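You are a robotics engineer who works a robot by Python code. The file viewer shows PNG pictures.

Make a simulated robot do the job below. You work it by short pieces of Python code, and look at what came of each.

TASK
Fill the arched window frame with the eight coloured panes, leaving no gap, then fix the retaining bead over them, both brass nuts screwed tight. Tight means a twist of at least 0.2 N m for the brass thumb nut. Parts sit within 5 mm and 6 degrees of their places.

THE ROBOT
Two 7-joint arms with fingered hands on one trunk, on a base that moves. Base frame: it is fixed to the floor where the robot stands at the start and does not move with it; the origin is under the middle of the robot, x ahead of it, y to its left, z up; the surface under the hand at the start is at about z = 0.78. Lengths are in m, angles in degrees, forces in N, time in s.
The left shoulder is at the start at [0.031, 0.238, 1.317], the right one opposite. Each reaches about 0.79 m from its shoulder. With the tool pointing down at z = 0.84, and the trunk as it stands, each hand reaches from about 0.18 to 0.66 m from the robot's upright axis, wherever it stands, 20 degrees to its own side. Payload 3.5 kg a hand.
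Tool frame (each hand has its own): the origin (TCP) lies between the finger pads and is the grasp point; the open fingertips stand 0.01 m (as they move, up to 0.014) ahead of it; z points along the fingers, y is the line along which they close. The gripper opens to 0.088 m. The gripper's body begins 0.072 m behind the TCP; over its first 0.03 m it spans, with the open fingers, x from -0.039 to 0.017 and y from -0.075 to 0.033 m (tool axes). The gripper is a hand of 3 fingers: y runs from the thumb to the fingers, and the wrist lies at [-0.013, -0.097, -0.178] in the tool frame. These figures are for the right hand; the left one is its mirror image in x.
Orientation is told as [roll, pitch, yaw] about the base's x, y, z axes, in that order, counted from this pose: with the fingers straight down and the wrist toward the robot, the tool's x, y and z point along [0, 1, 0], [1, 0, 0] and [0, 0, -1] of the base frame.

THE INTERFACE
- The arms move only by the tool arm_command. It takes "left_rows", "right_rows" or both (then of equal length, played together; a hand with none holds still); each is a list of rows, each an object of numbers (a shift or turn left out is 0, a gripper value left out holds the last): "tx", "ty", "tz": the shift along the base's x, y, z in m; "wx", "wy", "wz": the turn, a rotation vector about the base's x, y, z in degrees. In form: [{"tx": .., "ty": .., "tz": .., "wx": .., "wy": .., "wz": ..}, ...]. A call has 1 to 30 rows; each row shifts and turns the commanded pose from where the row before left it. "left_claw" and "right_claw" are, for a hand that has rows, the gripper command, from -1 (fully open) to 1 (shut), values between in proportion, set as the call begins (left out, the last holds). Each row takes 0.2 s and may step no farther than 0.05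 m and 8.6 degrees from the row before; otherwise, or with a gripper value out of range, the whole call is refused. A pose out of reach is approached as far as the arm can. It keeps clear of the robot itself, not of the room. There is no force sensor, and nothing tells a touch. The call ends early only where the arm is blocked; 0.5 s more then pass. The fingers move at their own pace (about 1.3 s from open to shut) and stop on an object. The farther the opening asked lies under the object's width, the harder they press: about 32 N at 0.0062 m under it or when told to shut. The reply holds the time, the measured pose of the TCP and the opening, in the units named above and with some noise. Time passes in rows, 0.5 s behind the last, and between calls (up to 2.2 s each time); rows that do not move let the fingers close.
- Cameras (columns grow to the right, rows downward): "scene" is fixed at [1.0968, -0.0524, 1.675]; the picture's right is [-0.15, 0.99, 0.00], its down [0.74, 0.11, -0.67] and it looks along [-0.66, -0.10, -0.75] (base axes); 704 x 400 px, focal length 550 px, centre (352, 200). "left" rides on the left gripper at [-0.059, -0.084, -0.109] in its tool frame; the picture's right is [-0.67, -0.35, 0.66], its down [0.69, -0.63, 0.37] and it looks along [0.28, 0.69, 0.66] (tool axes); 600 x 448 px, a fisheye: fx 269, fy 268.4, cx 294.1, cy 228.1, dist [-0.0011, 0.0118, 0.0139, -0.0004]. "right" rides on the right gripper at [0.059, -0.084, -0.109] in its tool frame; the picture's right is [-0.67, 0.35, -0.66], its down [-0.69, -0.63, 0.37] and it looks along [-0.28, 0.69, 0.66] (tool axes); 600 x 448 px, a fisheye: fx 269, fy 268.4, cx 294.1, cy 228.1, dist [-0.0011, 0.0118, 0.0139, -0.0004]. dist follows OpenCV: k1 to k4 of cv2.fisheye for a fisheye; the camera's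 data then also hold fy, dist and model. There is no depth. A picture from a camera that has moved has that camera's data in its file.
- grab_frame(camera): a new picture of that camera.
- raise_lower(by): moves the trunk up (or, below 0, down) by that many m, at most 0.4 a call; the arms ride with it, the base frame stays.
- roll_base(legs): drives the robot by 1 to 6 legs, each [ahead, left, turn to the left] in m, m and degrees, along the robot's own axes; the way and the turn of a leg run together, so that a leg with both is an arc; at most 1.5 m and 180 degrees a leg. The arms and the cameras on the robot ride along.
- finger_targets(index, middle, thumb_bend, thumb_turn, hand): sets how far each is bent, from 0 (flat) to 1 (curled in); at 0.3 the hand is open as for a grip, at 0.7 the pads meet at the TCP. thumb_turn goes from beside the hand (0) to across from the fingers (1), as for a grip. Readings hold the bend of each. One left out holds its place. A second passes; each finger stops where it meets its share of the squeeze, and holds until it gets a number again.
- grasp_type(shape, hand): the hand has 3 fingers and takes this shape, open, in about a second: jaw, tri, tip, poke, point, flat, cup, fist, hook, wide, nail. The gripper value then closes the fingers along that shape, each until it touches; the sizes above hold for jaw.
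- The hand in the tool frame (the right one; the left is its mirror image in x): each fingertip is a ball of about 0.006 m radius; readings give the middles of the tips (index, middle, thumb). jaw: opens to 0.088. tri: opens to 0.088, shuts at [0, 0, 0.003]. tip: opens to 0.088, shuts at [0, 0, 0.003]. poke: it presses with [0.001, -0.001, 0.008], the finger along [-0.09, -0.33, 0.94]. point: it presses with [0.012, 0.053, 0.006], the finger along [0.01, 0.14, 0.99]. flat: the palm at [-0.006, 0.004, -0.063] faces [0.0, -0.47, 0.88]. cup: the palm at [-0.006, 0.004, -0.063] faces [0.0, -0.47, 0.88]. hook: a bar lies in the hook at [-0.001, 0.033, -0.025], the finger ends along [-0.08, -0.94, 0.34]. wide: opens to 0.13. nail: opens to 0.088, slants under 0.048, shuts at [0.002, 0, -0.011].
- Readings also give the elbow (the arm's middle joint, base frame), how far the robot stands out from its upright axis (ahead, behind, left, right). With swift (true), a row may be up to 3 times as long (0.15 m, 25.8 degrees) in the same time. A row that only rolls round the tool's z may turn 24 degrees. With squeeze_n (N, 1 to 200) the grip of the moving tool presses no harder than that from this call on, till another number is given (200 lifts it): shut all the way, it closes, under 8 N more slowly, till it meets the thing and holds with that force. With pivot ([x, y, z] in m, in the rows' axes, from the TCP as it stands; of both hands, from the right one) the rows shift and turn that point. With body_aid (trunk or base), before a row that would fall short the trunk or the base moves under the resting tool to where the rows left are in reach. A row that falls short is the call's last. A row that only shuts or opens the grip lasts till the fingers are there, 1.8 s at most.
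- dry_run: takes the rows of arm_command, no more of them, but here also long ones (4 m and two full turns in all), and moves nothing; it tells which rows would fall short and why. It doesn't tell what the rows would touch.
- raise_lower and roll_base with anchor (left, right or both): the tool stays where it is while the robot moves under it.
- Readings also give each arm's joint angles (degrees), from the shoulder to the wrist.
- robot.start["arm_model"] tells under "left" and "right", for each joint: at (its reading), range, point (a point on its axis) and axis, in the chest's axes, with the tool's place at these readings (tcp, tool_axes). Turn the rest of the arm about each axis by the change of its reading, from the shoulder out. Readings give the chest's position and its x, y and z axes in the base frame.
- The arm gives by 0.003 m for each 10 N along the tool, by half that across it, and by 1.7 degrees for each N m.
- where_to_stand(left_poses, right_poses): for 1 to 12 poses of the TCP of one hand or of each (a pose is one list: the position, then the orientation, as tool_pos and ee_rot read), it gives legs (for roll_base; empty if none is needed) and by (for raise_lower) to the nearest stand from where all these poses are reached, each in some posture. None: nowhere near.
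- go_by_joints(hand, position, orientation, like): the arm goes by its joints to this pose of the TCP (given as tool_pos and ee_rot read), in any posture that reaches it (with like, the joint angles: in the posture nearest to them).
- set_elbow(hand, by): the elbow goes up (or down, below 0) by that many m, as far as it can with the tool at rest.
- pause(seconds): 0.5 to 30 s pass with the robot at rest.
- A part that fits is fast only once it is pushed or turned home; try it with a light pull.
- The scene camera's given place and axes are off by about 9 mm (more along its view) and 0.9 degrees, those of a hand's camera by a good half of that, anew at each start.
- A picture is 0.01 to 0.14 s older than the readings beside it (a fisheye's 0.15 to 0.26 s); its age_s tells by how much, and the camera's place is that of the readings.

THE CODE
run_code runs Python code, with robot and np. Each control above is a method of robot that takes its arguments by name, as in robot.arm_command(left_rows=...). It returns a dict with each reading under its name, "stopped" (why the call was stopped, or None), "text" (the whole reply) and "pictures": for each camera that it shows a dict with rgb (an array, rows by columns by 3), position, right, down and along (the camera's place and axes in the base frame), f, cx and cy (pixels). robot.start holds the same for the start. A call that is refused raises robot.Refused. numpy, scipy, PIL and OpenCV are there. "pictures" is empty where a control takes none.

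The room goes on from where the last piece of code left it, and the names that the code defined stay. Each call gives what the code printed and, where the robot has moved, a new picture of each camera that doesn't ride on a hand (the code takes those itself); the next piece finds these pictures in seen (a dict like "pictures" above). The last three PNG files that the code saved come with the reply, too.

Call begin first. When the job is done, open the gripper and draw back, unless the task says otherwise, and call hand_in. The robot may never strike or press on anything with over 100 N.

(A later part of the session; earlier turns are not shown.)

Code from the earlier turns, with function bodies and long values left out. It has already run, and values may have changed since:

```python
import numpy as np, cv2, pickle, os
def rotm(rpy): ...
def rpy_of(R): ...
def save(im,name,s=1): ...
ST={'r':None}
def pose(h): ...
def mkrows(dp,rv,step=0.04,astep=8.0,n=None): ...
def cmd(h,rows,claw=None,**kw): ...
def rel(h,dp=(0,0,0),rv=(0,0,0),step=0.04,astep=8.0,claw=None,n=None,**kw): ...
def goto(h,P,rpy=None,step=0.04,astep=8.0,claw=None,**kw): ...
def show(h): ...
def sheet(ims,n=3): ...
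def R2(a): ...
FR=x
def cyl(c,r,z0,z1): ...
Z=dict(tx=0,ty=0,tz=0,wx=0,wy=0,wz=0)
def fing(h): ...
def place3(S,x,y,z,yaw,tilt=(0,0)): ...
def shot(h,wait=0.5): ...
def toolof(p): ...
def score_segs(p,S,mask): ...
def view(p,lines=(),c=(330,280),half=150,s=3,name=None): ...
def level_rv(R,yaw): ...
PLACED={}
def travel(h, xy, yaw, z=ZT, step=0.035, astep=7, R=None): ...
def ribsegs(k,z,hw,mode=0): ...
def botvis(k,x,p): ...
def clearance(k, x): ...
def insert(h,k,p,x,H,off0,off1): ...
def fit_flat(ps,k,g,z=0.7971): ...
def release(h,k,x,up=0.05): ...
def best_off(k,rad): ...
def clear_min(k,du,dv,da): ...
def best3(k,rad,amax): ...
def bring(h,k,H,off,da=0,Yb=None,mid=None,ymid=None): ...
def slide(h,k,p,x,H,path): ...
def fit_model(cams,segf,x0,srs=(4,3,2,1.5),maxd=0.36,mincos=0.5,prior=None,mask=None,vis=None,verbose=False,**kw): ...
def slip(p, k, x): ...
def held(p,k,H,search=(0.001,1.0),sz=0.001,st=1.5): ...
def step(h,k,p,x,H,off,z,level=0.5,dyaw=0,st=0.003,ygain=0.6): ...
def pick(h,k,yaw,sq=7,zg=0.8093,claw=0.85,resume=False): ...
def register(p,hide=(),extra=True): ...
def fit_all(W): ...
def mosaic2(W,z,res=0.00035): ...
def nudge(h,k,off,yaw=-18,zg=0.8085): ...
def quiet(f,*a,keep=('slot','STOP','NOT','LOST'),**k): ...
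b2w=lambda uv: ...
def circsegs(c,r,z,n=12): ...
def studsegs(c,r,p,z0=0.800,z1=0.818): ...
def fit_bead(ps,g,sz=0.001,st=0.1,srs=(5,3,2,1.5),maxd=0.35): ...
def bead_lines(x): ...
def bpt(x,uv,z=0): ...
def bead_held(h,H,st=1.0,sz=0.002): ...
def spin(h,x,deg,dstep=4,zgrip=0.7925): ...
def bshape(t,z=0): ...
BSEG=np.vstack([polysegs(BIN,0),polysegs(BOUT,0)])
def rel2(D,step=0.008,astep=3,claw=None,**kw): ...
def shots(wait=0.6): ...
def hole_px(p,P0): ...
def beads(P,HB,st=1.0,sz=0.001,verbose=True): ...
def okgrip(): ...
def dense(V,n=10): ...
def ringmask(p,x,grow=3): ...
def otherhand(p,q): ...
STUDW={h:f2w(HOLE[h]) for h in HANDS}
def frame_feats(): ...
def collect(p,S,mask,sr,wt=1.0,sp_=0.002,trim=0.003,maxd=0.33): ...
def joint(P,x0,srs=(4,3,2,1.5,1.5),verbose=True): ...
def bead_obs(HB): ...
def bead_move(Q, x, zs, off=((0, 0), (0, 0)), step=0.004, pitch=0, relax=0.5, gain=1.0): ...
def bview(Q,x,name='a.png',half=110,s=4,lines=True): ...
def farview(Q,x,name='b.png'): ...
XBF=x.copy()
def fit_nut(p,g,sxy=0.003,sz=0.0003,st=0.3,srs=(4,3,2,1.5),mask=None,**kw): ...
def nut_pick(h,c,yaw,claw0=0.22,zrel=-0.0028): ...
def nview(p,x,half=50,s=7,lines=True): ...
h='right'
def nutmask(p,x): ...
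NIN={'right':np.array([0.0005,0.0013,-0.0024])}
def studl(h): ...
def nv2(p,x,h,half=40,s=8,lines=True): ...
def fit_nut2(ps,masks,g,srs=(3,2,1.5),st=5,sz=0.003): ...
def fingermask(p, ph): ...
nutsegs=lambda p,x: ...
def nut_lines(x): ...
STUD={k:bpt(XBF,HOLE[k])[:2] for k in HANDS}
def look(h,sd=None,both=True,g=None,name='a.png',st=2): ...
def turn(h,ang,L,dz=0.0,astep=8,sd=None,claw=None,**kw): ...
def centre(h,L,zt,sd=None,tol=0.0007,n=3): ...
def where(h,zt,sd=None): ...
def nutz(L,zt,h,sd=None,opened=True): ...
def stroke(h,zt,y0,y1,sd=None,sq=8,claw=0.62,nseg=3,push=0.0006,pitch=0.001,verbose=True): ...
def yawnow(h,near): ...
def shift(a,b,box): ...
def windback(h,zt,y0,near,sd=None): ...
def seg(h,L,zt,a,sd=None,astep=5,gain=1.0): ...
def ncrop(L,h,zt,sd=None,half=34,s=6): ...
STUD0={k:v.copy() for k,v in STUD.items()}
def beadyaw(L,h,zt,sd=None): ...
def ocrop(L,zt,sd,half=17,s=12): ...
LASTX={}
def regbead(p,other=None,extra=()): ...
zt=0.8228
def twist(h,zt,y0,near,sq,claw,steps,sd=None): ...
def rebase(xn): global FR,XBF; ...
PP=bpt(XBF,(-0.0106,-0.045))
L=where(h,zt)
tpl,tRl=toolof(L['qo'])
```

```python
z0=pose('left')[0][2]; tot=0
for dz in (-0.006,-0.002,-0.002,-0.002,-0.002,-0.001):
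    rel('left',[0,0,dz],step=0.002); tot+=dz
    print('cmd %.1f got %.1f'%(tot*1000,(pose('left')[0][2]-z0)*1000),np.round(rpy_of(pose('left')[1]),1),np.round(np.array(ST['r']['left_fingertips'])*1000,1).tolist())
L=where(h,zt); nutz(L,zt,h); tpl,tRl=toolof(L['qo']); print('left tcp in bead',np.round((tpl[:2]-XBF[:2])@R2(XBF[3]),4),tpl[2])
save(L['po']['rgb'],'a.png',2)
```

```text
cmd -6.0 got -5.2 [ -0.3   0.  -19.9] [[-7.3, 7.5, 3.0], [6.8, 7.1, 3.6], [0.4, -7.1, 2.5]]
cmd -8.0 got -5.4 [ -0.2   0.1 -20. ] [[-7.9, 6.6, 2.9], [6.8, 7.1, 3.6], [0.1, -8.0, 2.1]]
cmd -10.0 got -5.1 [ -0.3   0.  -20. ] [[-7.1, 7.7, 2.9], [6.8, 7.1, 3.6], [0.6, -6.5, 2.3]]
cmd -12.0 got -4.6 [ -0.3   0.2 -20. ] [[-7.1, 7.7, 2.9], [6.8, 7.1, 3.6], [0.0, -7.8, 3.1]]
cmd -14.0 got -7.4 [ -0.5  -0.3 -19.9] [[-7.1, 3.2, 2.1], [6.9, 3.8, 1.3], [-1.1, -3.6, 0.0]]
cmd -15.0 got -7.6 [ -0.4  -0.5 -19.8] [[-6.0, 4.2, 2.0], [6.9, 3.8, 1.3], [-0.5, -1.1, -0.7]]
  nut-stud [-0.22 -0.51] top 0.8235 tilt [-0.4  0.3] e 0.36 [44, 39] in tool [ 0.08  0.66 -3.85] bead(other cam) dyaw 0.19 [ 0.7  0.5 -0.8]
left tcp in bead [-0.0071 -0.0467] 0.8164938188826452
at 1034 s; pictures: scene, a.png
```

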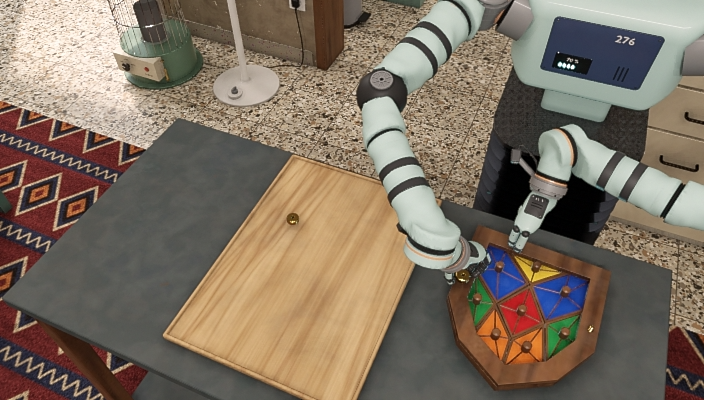

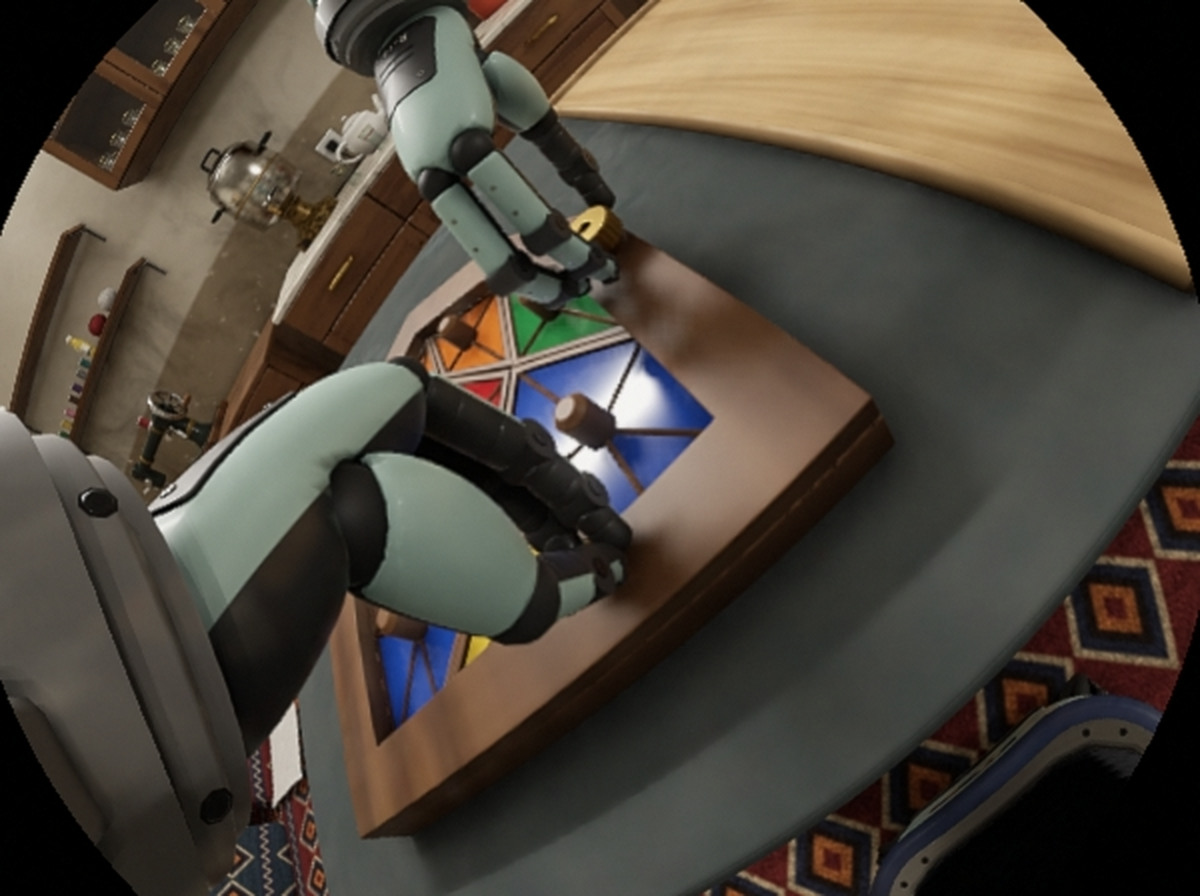

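```python
rel('left',[0,0,0.001])
NIN['right']=np.array([0.0003,0.0010,-0.0025])
L=twist(h,0.8230,85,125,20,0.68,[-7.5]*4)
```

```text
centred, err [-0.   0.3  0. ]
  nut-stud [-0.78 -0.82] top 0.8239 tilt [-0.1  0.6] e 0.30 [47, 50] in tool [ 1.07  0.39 -3.41] bead(other cam) dyaw 0.20 [ 0.8  0.5 -0.9]
right w 0.0201 [[0.0073, 0.015, 0.0028], [-0.0057, 0.014, 0.0013], [0.0009, -0.015, 0.0018]] [0.62, 0.63, 0.61, 1.0]
yaw open 84.97 (read 85.00) gripped 84.89 bead 0.18
  yaw 77.54 (d -7.35) read 77.70 err [-0.3  0.4  0.3] tips [[6.9, 14.2, 2.9], [-7.7, 14.5, 3.3], [-1.2, -14.7, 1.9]] 
     lag 0.20 bead yaw 0.20 w 0.0177
  yaw 70.40 (d -7.14) read 70.60 err [-0.2  0.8  0.2] tips [[6.6, 14.5, 2.3], [-7.8, 13.7, 2.9], [-2.3, -15.0, 1.5]] 
     lag 0.60 bead yaw 0.16 w 0.0178
  yaw 63.11 (d -7.30) read 63.20 err [ 1.3 -0.5 -0.8] tips [[6.8, 13.1, 2.7], [-8.1, 15.2, 2.9], [4.5, -14.9, 1.9]] 
     lag 0.70 bead yaw 0.19 w 0.0175
  yaw 55.38 (d -7.73) read 55.50 err [ 2.4 -0.6 -1.3] tips [[6.8, 13.1, 2.7], [-7.7, 16.2, 3.0], [1.3, -15.5, 2.2]] 
     lag 0.50 bead yaw 0.13 w 0.0169
  nut-stud [-0.99 -0.88] top 0.8239 tilt [0.1 0.6] e 0.31 [46, 49] in tool [ 0.89  0.82 -4.21] bead(other cam) dyaw 0.19 [ 0.2  0.  -0. ]
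spring -0.29  by readings -0.30
at 1050 s; pictures: scene, a.png
```

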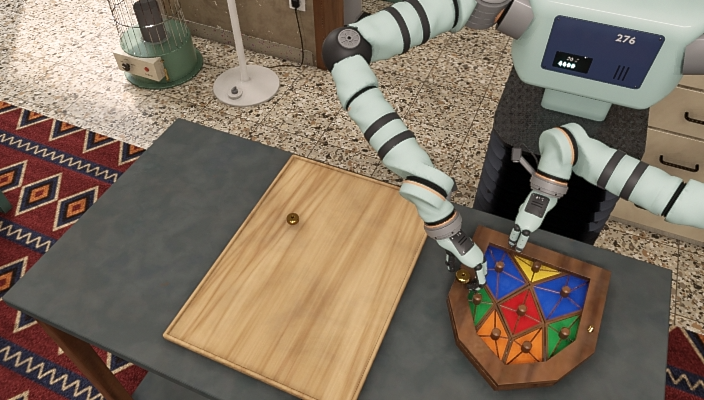

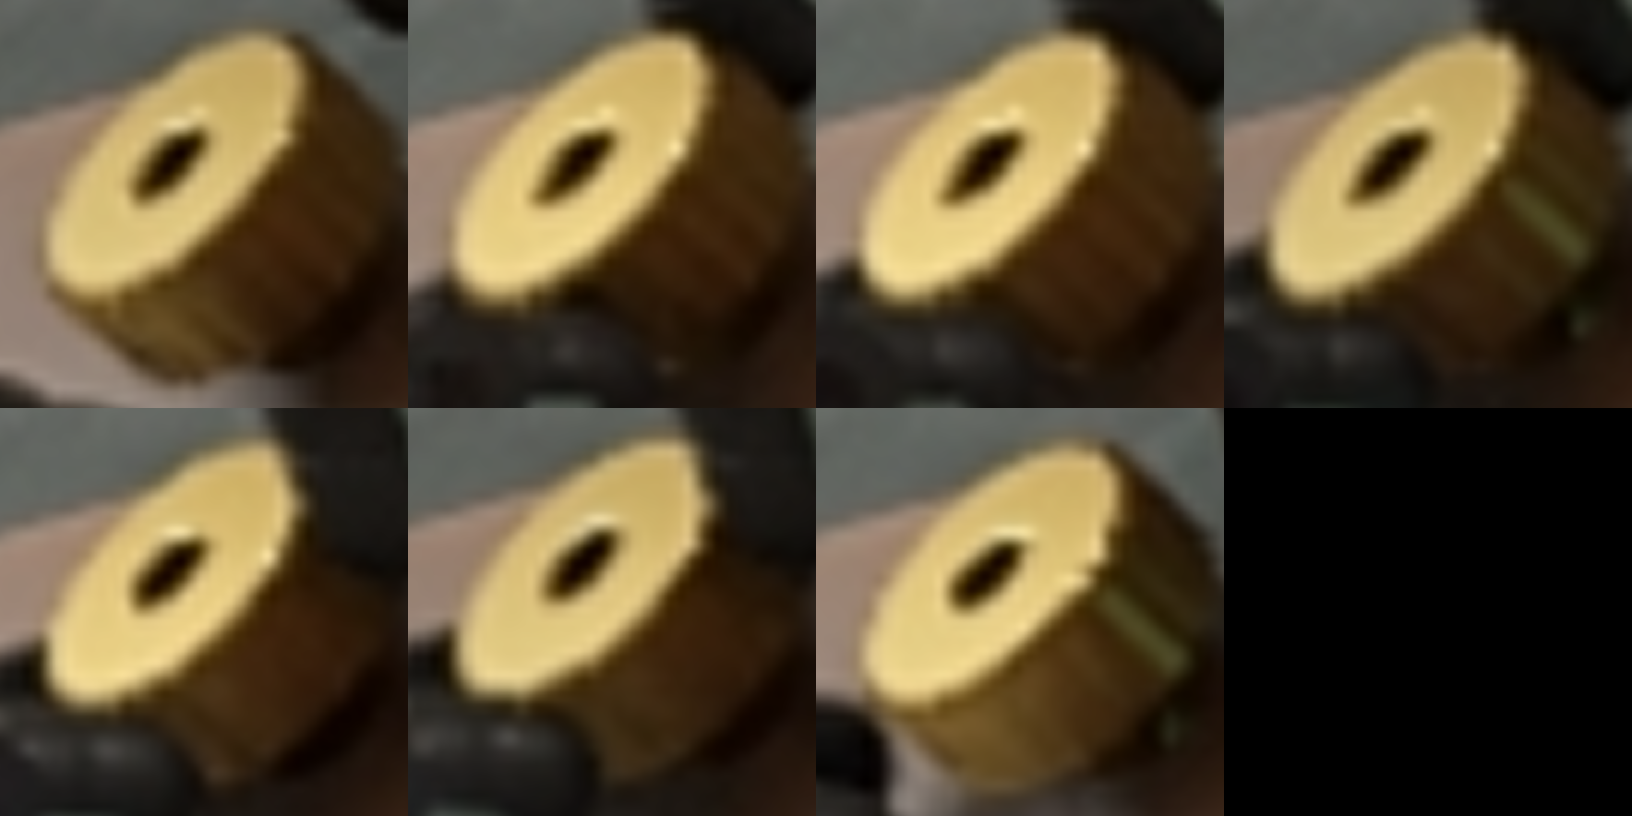

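```python
STUD[h]=STUD[h]+[-0.0003,-0.0003]
L=twist(h,0.8233,85,55,28,0.72,[-5,-5,-4])
```

```text
centred, err [-0.  -0.4  0.5]
  nut-stud [-0.76 -0.69] top 0.8241 tilt [-0.   0.4] e 0.25 [45, 48] in tool [ 0.97 -0.16 -3.74] bead(other cam) dyaw 0.19 [ 0.7 -0.8 -1. ]
right w 0.0165 [[0.006, 0.015, 0.0028], [-0.008, 0.0141, 0.0015], [-0.0009, -0.0148, 0.0022]] [0.62, 0.64, 0.61, 1.0]
yaw open 84.98 (read 85.10) gripped 84.96 bead 0.16
  yaw 79.85 (d -5.11) read 80.00 err [-0.1  0.1  0.9] tips [[6.2, 14.0, 2.1], [-8.0, 14.1, 1.5], [-2.0, -15.3, 2.7]] 
     lag -0.10 bead yaw 0.12 w 0.0169
  yaw 74.98 (d -4.87) read 75.10 err [-0.1  0.2  0.6] tips [[7.9, 14.8, 2.2], [-8.2, 14.0, 3.1], [-2.3, -15.2, 2.3]] 
     lag 0.00 bead yaw 0.15 w 0.0162
  yaw 71.32 (d -3.66) read 71.30 err [-0.2  0.4  0.3] tips [[7.9, 14.8, 2.2], [-8.1, 13.7, 3.4], [-2.3, -15.2, 2.3]] 
     lag 0.20 bead yaw 0.02 w 0.0161
  nut-stud [-0.84 -0.53] top 0.8239 tilt [-0.1  0.8] e 0.33 [44, 50] in tool [ 1.47  0.13 -3.02] bead(other cam) dyaw 0.01 [1.  0.4 0.8]
spring -0.40  by readings -0.30
at 1063 s; pictures: scene, a.png
```

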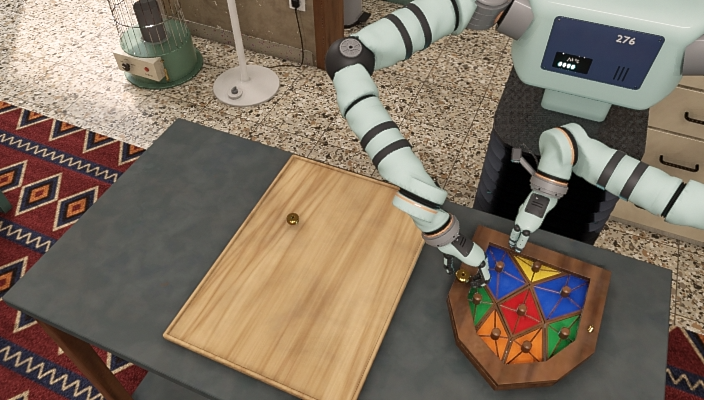

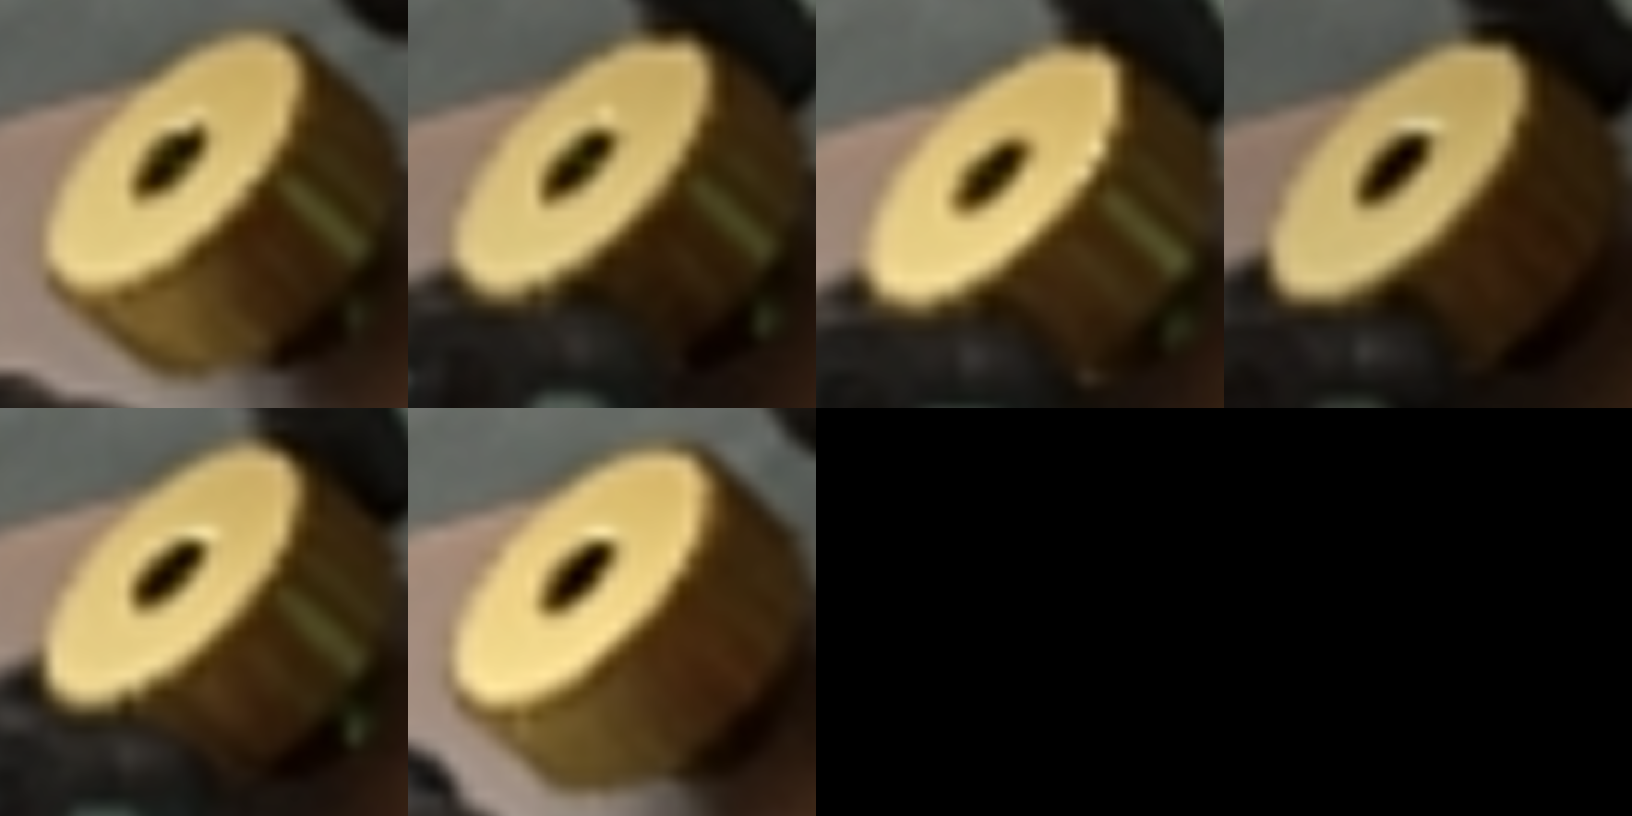

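```python
L=twist(h,0.8233,85,70,28,0.72,[-8,-6,-4,-4])
```

```text
centred, err [-0.1  0.5  0.3]
  nut-stud [-0.92 -0.54] top 0.8240 tilt [-0.1  0.5] e 0.23 [45, 50] in tool [ 1.26  0.9  -3.49] bead(other cam) dyaw 0.02 [ 0.4  0.  -0.6]
right w 0.0167 [[0.0067, 0.0147, 0.0025], [-0.0075, 0.0137, 0.003], [-0.0015, -0.0148, 0.001]] [0.62, 0.64, 0.61, 1.0]
yaw open 84.62 (read 84.60) gripped 84.69 bead 0.04
  yaw 77.05 (d -7.64) read 77.10 err [-0.3 -0.1  0.2] tips [[7.2, 13.5, 3.5], [-7.5, 13.7, 3.0], [-1.9, -14.9, 2.3]] 
     lag 0.50 bead yaw 0.05 w 0.0166
  yaw 71.32 (d -5.74) read 71.30 err [ 0.5 -0.1  0.2] tips [[7.2, 13.5, 3.5], [-8.8, 13.6, 2.7], [-3.4, -14.4, 2.2]] 
     lag 0.70 bead yaw 0.05 w 0.0163
  yaw 67.60 (d -3.71) read 67.60 err [ 0.1 -0.   0.4] tips [[7.0, 13.8, 3.0], [-8.8, 13.6, 2.7], [-2.6, -15.5, 1.9]] 
     lag 1.00 bead yaw 0.04 w 0.0167
  yaw 63.28 (d -4.32) read 63.20 err [ 1.5 -7.7 -0.6] tips [[7.1, 12.8, 3.5], [-6.3, 12.4, 4.2], [9.7, 3.9, -2.8]] 
     lag 0.60 bead yaw -0.06 w 0.0113
  nut-stud [-1.13  0.45] top 0.8226 tilt [-0.6 -0.4] e 0.36 [26, 24] in tool [ 7.6  -1.9   1.68] bead(other cam) dyaw 0.28 [ 4.1 -3.6 -5.1]
spring 1.89  by readings -0.20
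at 1078 s; pictures: scene, a.png
```

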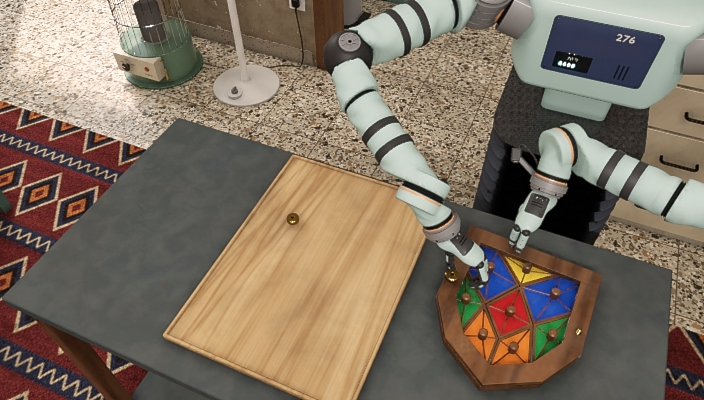

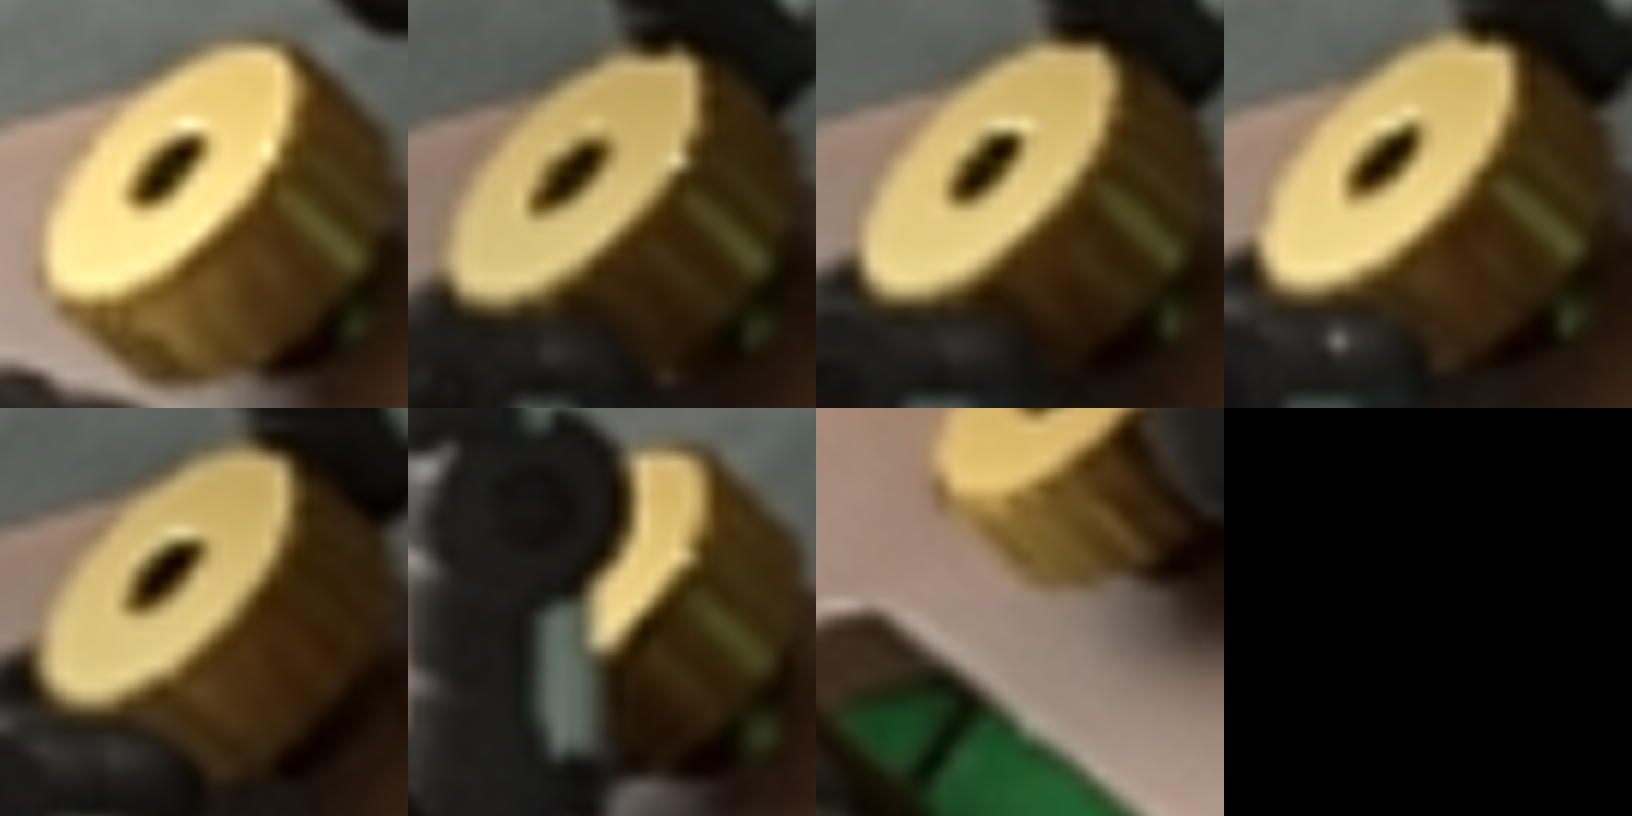

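```python
pr=shot('right'); pl=shot('left',0); fing('right'); fing('left'); show('right'); show('left')
save(pr['rgb'],'a.png',2); save(pl['rgb'],'b.png',2)
```

```text
right w 0.0326 [[0.0072, 0.0228, 0.0031], [-0.0071, 0.0232, 0.0022], [0.0015, -0.0233, 0.0036]] [0.55, 0.55, 0.57, 1.0]
left w 0.002 [[-0.0083, 0.0071, 0.0036], [0.007, 0.0067, 0.0035], [-0.0003, -0.0072, 0.0028]] [0.69, 0.69, 0.69, 1.0]
right [0.5109, 0.0665, 0.8227] [0.4, 0.1, 63.0] w 0.0326 q [77.8, 58.2, -83.7, 96.7, 114.5, -42.5, -22.5] elb [0.2616, -0.1862, 1.0952] t 1079.0
left [0.4185, 0.1716, 0.8181] [-0.1, -0.6, -20.0] w 0.002 q [74.0, 24.0, -82.5, 117.8, 67.4, -119.0, 141.2] elb [0.4606, 0.4698, 1.0087] t 1079.0
at 1079 s; pictures: scene, a.png, b.png
```

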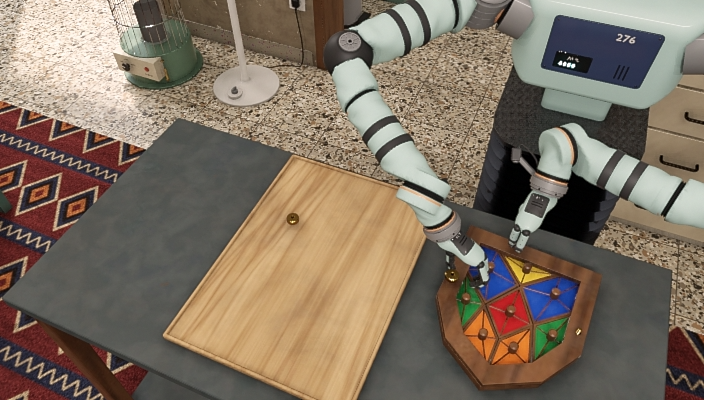

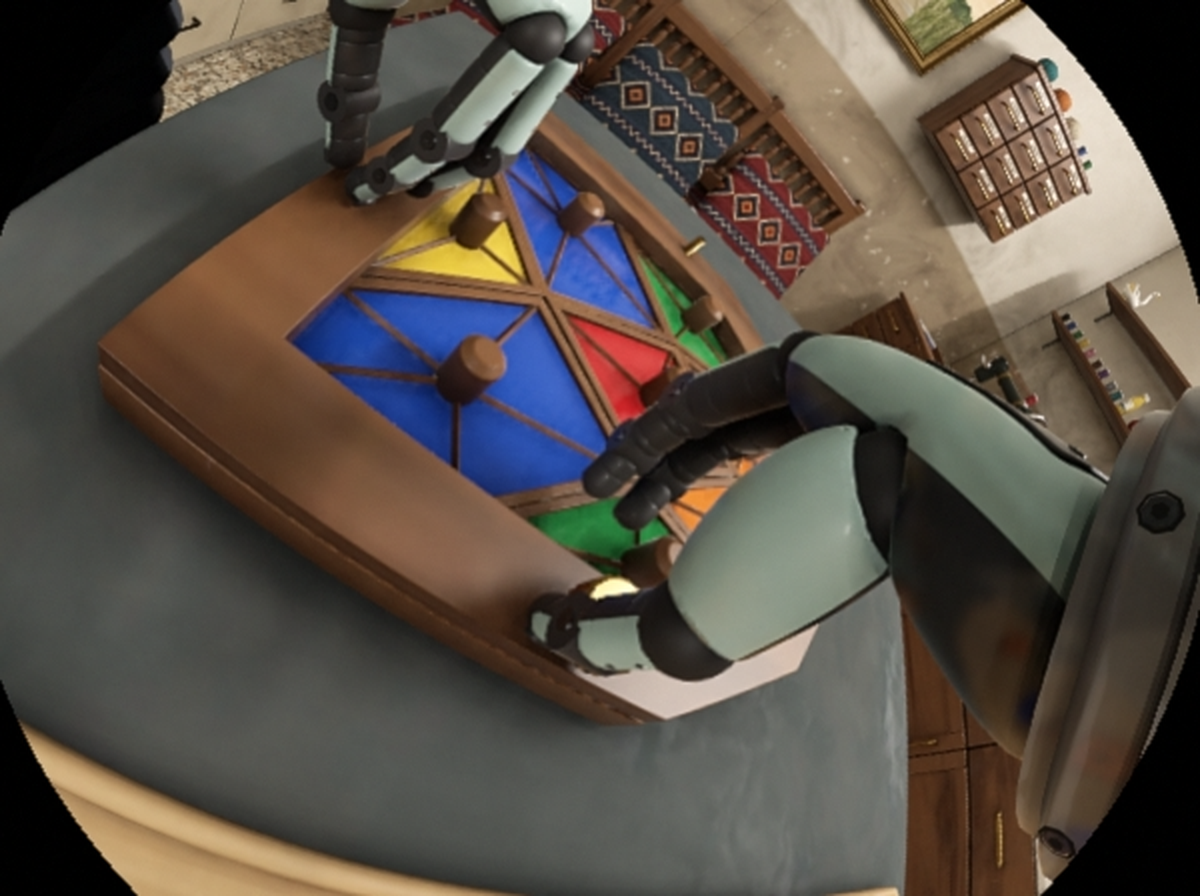

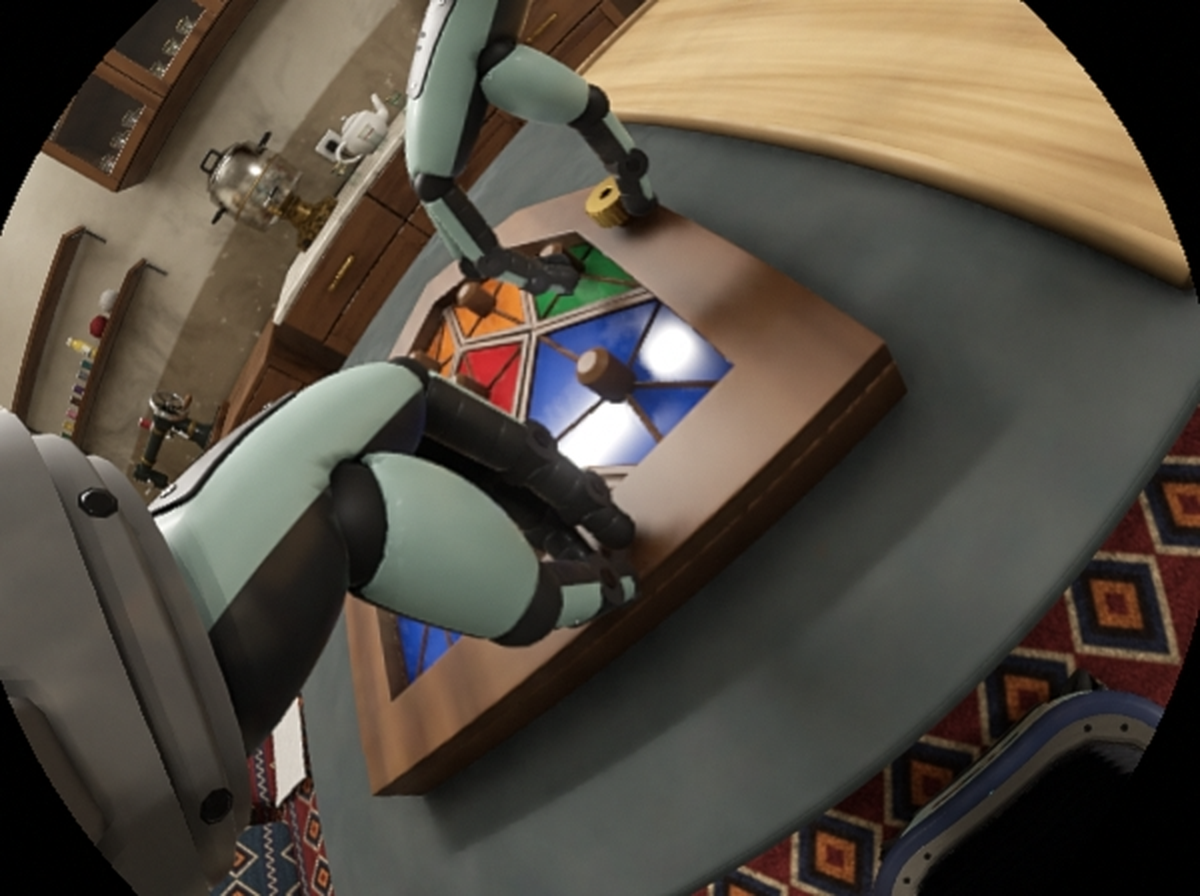

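```python
tp,tR=pose('right')
rel('right',tR@np.array([0.002,0,0])+[0,0,0.002],step=0.002); rel('right',[0,0,0.04],step=0.006)
rel('left',[0,0,0.012],step=0.003); rel('left',[0,0,0.05],step=0.012)
pr=shot('right'); pl=shot('left',0)
def findbead(p,g,R=0.03,A=8):
    best=[]
    for da in np.arange(-A,A+0.1,1.0):
        for dx in np.arange(-R,R+1e-6,0.002):
            for dy in np.arange(-R,R+1e-6,0.002):
                x=np.array(g,float); x[0]+=dx;x[1]+=dy;x[3]+=da
                best.append((score_segs(p,place3(BSEG,*x[:4],x[4:]),p['mask']),dx,dy,da))
    best.sort(reverse=True); out=[]
    for s,dx,dy,da in best[:8]:
        x=np.array(g,float); x[0]+=dx;x[1]+=dy;x[3]+=da
        x,e,n=fit_bead([dict(p)],x,srs=(6,4,2,1.5)); out.append((score_segs(p,place3(BSEG,*x[:4],x[4:]),p['mask']),x,e,n))
    out.sort(key=lambda a:-a[0]); return out[0]
g=XBF.copy(); g[0]+=0.008; g[1]-=0.018
res={}
for k,pp in (('right',pr),('left',pl)):
    res[k]=findbead(pp,g,0.016,5); print(k,res[k])
ims=[view(pp,[np.linspace(A,B,20) for A,B in place3(BSEG,*res[k][1][:4],res[k][1][4:])],c=(300,224),half=224,s=2) for k,pp in (('right',pr),('left',pl))]
save(np.hstack(ims),'a.png')
```

```text
right (np.float64(6.863597157237294), array([  0.4461,   0.1957,   0.8069, -18.8743,   0.1864,   0.0888]), 0.12198640713574159, 553)
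left (np.float64(6.969588646521935), array([  0.4448,   0.195 ,   0.8062, -18.846 ,   0.1863,   0.0639]), 0.0779143691066751, 421)
at 1085 s; pictures: scene, a.png
```

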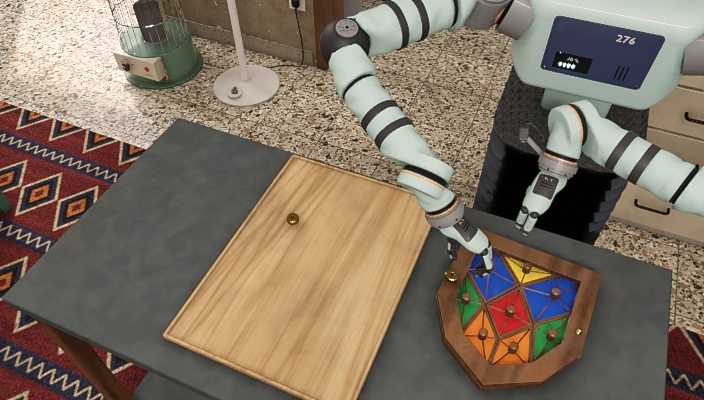

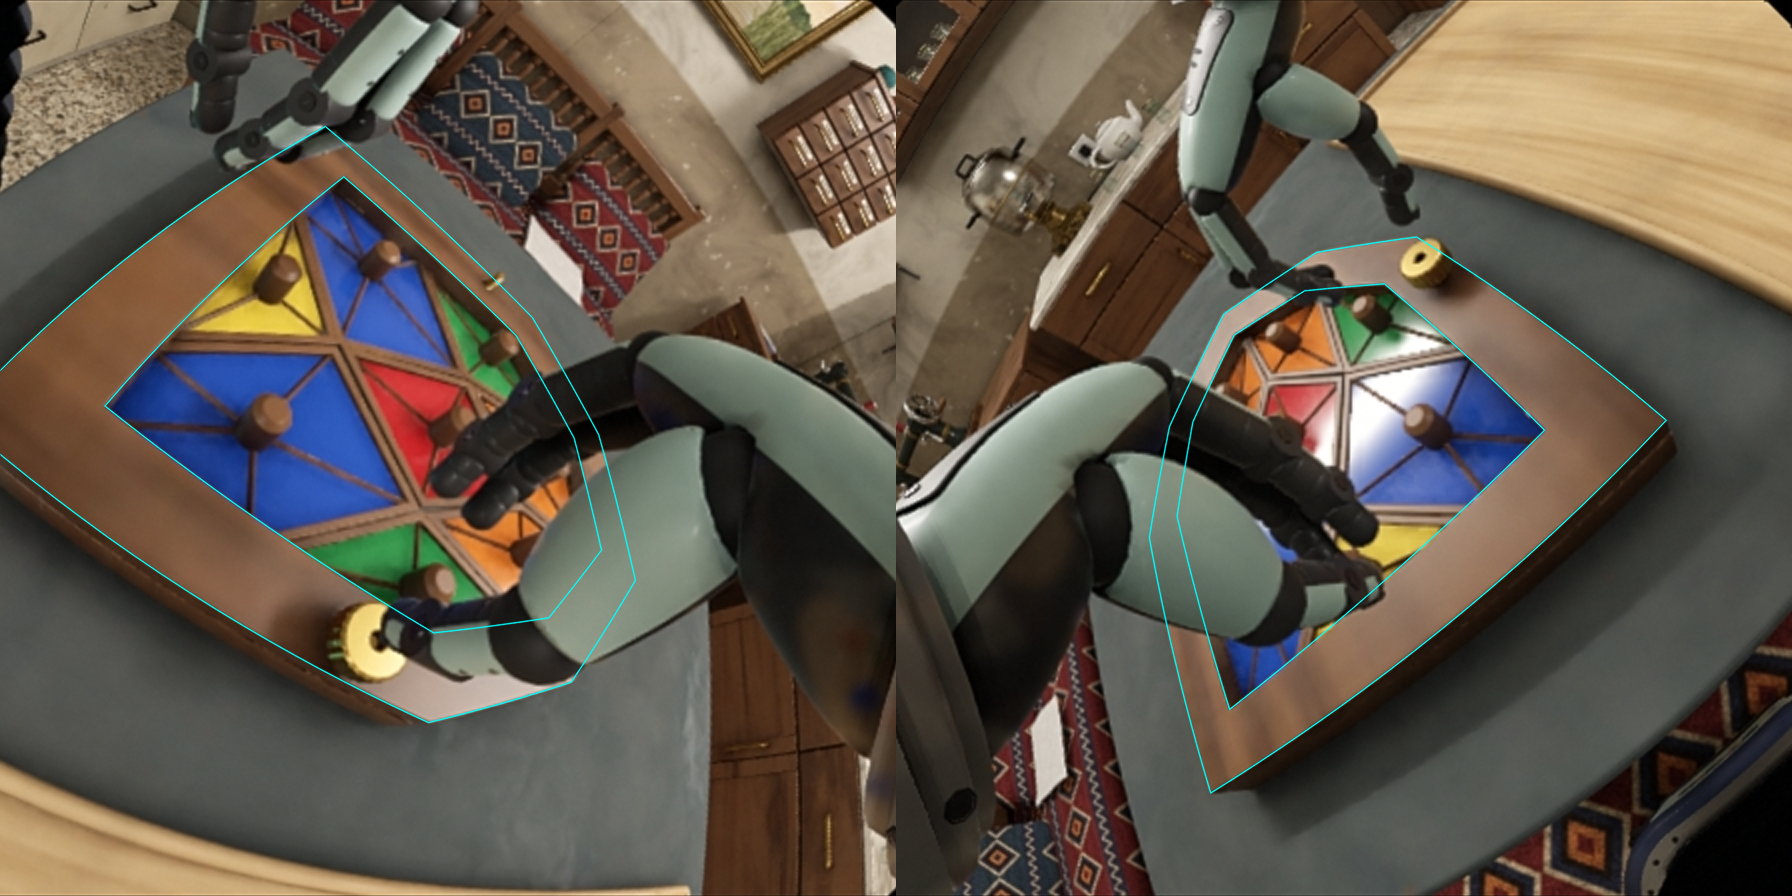

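```python
rebase(np.array([0.4452,0.1953,0.8065,-18.86])); LASTX.clear()
h='right'; zt=0.8230
def press(h,uv,yaw,depth=0.006):
    PP=bpt(XBF,uv)
    assert travel(h,PP[:2],yaw,z=0.85,step=0.02); goto(h,[*PP[:2],0.826],[0,0,yaw],step=0.008)
    p=shot(h); q,xb,e,n=regbead(p); tp,tR=toolof(q); d=np.r_[PP[:2],0.819]-tp; print('press: corr',np.round(d*1000,1),e,n)
    assert np.abs(d).max()<0.014
    rel(h,d,step=0.003); z0=pose(h)[0][2]
    rel(h,[0,0,-0.001-depth],step=0.002); print('  went %.1f'%((pose(h)[0][2]-z0)*1000),np.round(np.array(ST['r'][h+'_fingertips'])*1000,1).tolist())
goto(h,[*STUD[h],0.845],[0,0,80],step=0.008)
L=where(h,zt); d=np.r_[STUD[h],zt]-L['tR']@NIN[h]-L['tp']; print(d)
rel(h,d+[0,0,0.012],step=0.005); L=where(h,zt); x=nutz(L,zt,h)
press('left',(-0.0106,-0.045),-20)
L=where(h,zt); x=nutz(L,zt,h)
save(L['im'],'a.png')
```

```text
[-0.     -0.0014 -0.027 ]
  nut-stud [-0.23 -0.44] top 0.8237 tilt [-0.4  0.4] e 0.31 [42, 50] in tool [-0.   -0.32 10.37] bead(other cam) dyaw 0.06 [-0.3 -0.3 -0.3]
press: corr [ 0.7  0.5 -7.1] 0.100057125098169 451
  went -0.3 [[-7.0, 6.7, 3.1], [8.1, 6.8, 3.0], [0.3, -8.2, 1.8]]
  nut-stud [-0.63 -0.54] top 0.8238 tilt [-0.2  0.9] e 0.30 [39, 50] in tool [-0.37 -0.58 13.42] bead(other cam) dyaw 0.24 [-0.4 -0.7  0.1]
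at 1094 s; pictures: scene, a.png
```

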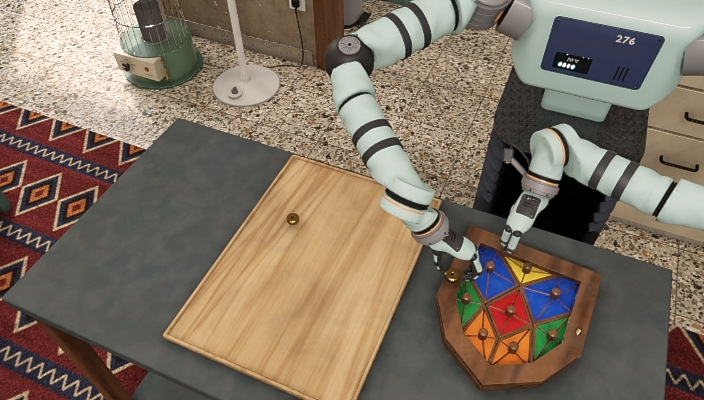

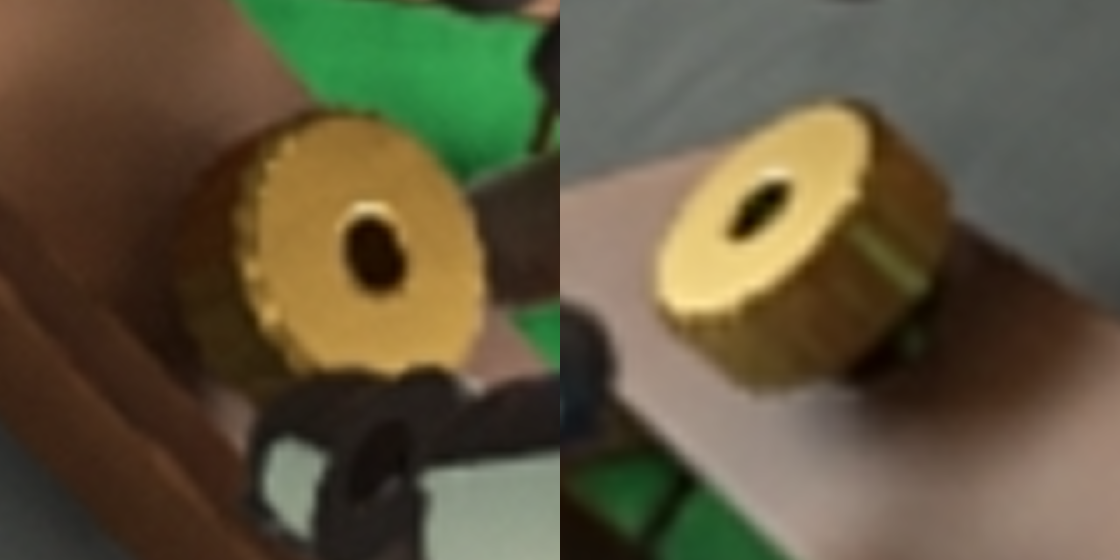

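```python
def qtwist(h,zt,y0,near,sq,claw,ang,sd=None,astep=3.0):
    sd=sd or h
    L=windback(h,zt,y0,near,sd); nutz(L,zt,h,sd); im0=ocrop(L,zt,sd); La=L; ya=rpy_of(L['tR'])[2]
    cmd(h,[Z,Z],claw,squeeze_n=sq); t0=np.round(np.array(ST['r'][h+'_fingertips'])*1000,1).tolist()
    piv=[float(v) for v in np.r_[(L['tR']@NIN[h])[:2],0]]
    r=cmd(h,mkrows([0,0,0],[0,0,ang],n=int(np.ceil(abs(ang)/astep))),pivot=piv)
    yr=rpy_of(pose(h)[1])[2]; tips=np.array(ST['r'][h+'_fingertips'])*1000
    pg=shot(h,0)
    print('  tips',t0,'->',np.round(tips,1).tolist(),r['stopped'] or '')
    if tips[2,1]>-10 or min(tips[0,1],tips[1,1])<9: print('FINGER OFF THE NUT - not opening'); return None
    cmd(h,[Z],0.22); L=where(h,zt,sd); nutz(L,zt,h,sd)
    qg,xg,e,n=regbead(pg,L['po'],[np.vstack(cyl(STUD[sd],0.013,zt-0.017,zt))])
    sp=rpy_of(L['tR'])[2]-rpy_of(toolof(qg)[1])[2]
    print('  spring %.2f (readings %.2f)  -> %.2f N m'%(sp,rpy_of(pose(h)[1])[2]-yr,-sp/1.7))
    L['pair']=np.hstack([im0,ocrop(L,zt,sd)]); return L
STUD[h]=STUD[h]+[-0.0003,-0.0003]
NIN['right']=np.array([0.0002,0.0008,-0.0028])
L=where(h,zt); L=centre(h,L,0.8233)
L1=qtwist(h,0.8233,95,80,12,0.65,-40,astep=5)
if L1:
    L2=qtwist(h,0.8233,85,60,24,0.70,-17)
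    if L2: save(np.vstack([L1['pair'],L2['pair']]),'a.png')
```

```text
centred, err [ 0.8 -0.5 -0.6]
  centred, err [-1.1  0.3 -0. ]
  nut-stud [-0.03 -0.06] top 0.8236 tilt [-0.5  0.3] e 0.33 [45, 47] in tool [ 1.28  1.13 -3.12] bead(other cam) dyaw 0.27 [ 0.3 -0.3 -0.9]
  tips [[7.1, 14.7, 2.2], [-7.3, 15.3, 3.4], [-0.4, -15.9, 2.3]] -> [[8.2, 14.6, 3.1], [-7.3, 13.7, 2.7], [-4.7, -15.7, 0.9]] 
  nut-stud [-0.77 -0.27] top 0.8241 tilt [0.1 0.5] e 0.23 [45, 50] in tool [ 1.31 -0.35 -2.31] bead(other cam) dyaw -0.03 [-0.1 -0.7 -0.9]
  spring -0.97 (readings -0.10)  -> 0.57 N m
  centred, err [ 2.2 -1.7  3.8]
  nut-stud [-0.4  -0.26] top 0.8238 tilt [-0.2  0.5] e 0.32 [43, 50] in tool [-1.76 -0.99 -7.12] bead(other cam) dyaw -0.09 [ 1.4 -0.7 -0.6]
  tips [[8.5, 13.7, 3.6], [-7.8, 13.6, 3.4], [0.2, -15.6, 1.0]] -> [[6.2, 13.2, 3.0], [-7.2, 15.3, 3.6], [0.9, -15.1, 2.1]] 
  nut-stud [-0.56 -0.1 ] top 0.8237 tilt [0.3 0.6] e 0.27 [45, 50] in tool [-0.74  1.1  -5.32] bead(other cam) dyaw -0.15 [-0.2 -0.6 -0.7]
  spring -0.50 (readings -0.10)  -> 0.29 N m
at 1127 s; pictures: scene, a.png
```

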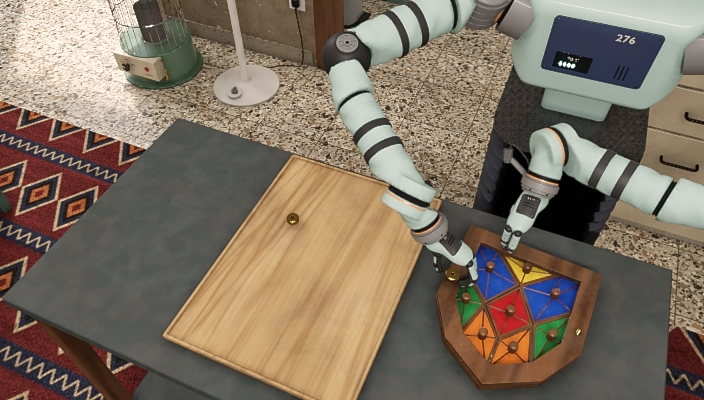

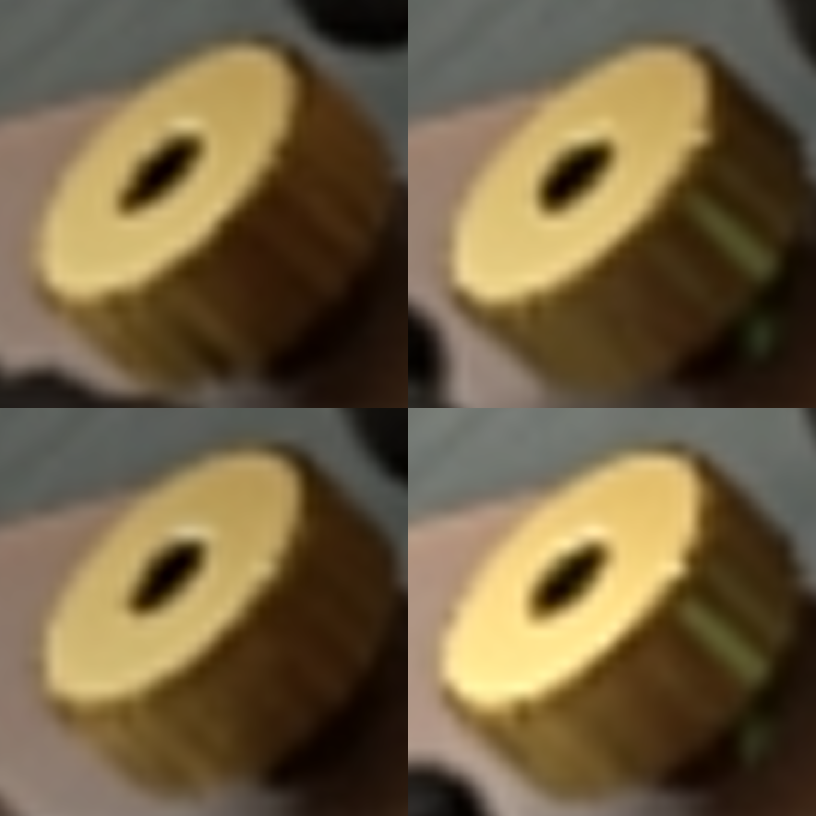

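```python
def centre(h,L,zt,sd=None,tol=0.0008,n=7):
    sd=sd or h; log=[]
    for i in range(n+1):
        yaw=rpy_of(L['tR'])[2]
        d=np.r_[STUD[sd],zt]-rotm([0,0,yaw])@NIN[h]-L['tp']
        off=L['tp']-toolof(L['p'])[0] if 'p' in L else np.zeros(3)
        log.append((np.round(d*1000,1).tolist(),np.round(off*1000,1).tolist()))
        if np.abs(d).max()<tol or i==n: break
        rel(h,d*0.8,level_rv(L['tR'],yaw)*0.5,step=0.003)
        L=where(h,zt,sd)
    print('  centre',log if len(log)>2 else log[-1])
    assert np.abs(d).max()<0.0015,'not centred'
    return L
L=twist(h,0.8235,85,70,26,0.71,[-8,-5,-3])
```

```text
centre [([-1.1, -1.1, 2.1], [-0.8, 0.4, -4.3]), ([0.1, -0.3, 2.4], [-1.4, -0.5, -4.7]), ([0.9, 0.9, -0.2], [-2.1, -0.1, -0.4]), ([-0.2, 1.1, 1.4], [0.1, -0.3, -4.2]), ([0.6, -0.8, -0.3], [-1.1, -1.0, -2.6]), ([0.5, 0.1, 0.1], [0.0, -0.2, -4.1])]
  nut-stud [-0.49 -0.15] top 0.8238 tilt [-0.1  0.3] e 0.28 [44, 48] in tool [ 0.22  0.76 -3.24] bead(other cam) dyaw -0.22 [ 0.7  0.  -1.1]
right w 0.0189 [[0.0068, 0.0162, 0.0034], [-0.0072, 0.0152, 0.0027], [-0.0013, -0.0145, 0.0009]] [0.62, 0.63, 0.61, 1.0]
yaw open 85.08 (read 84.90) gripped 85.02 bead -0.12
  yaw 77.83 (d -7.20) read 77.40 err [-0.6  0.9 -1.1] tips [[7.6, 15.1, 3.1], [-6.6, 13.9, 2.4], [-1.8, -13.9, 1.1]] 
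     lag 0.50 bead yaw -0.43 w 0.0186
  yaw 73.00 (d -4.82) read 72.50 err [-0.9  1.  -0.9] tips [[7.7, 15.1, 1.8], [-7.0, 14.9, 2.5], [-2.9, -14.2, 1.3]] 
     lag 0.60 bead yaw -0.54 w 0.0187
  yaw 70.37 (d -2.63) read 69.60 err [-1.   1.2 -1.4] tips [[7.0, 15.0, 3.7], [-6.9, 13.3, 2.8], [-1.6, -13.7, 1.1]] 
     lag 0.70 bead yaw -1.01 w 0.0188
  nut-stud [-0.35 -0.24] top 0.8238 tilt [-0.   0.8] e 0.30 [45, 50] in tool [2.51 0.44 0.15] bead(other cam) dyaw -1.09 [-1.2  2.1 -0.6]
spring -0.23  by readings -0.50
at 1144 s; pictures: scene, a.png
```

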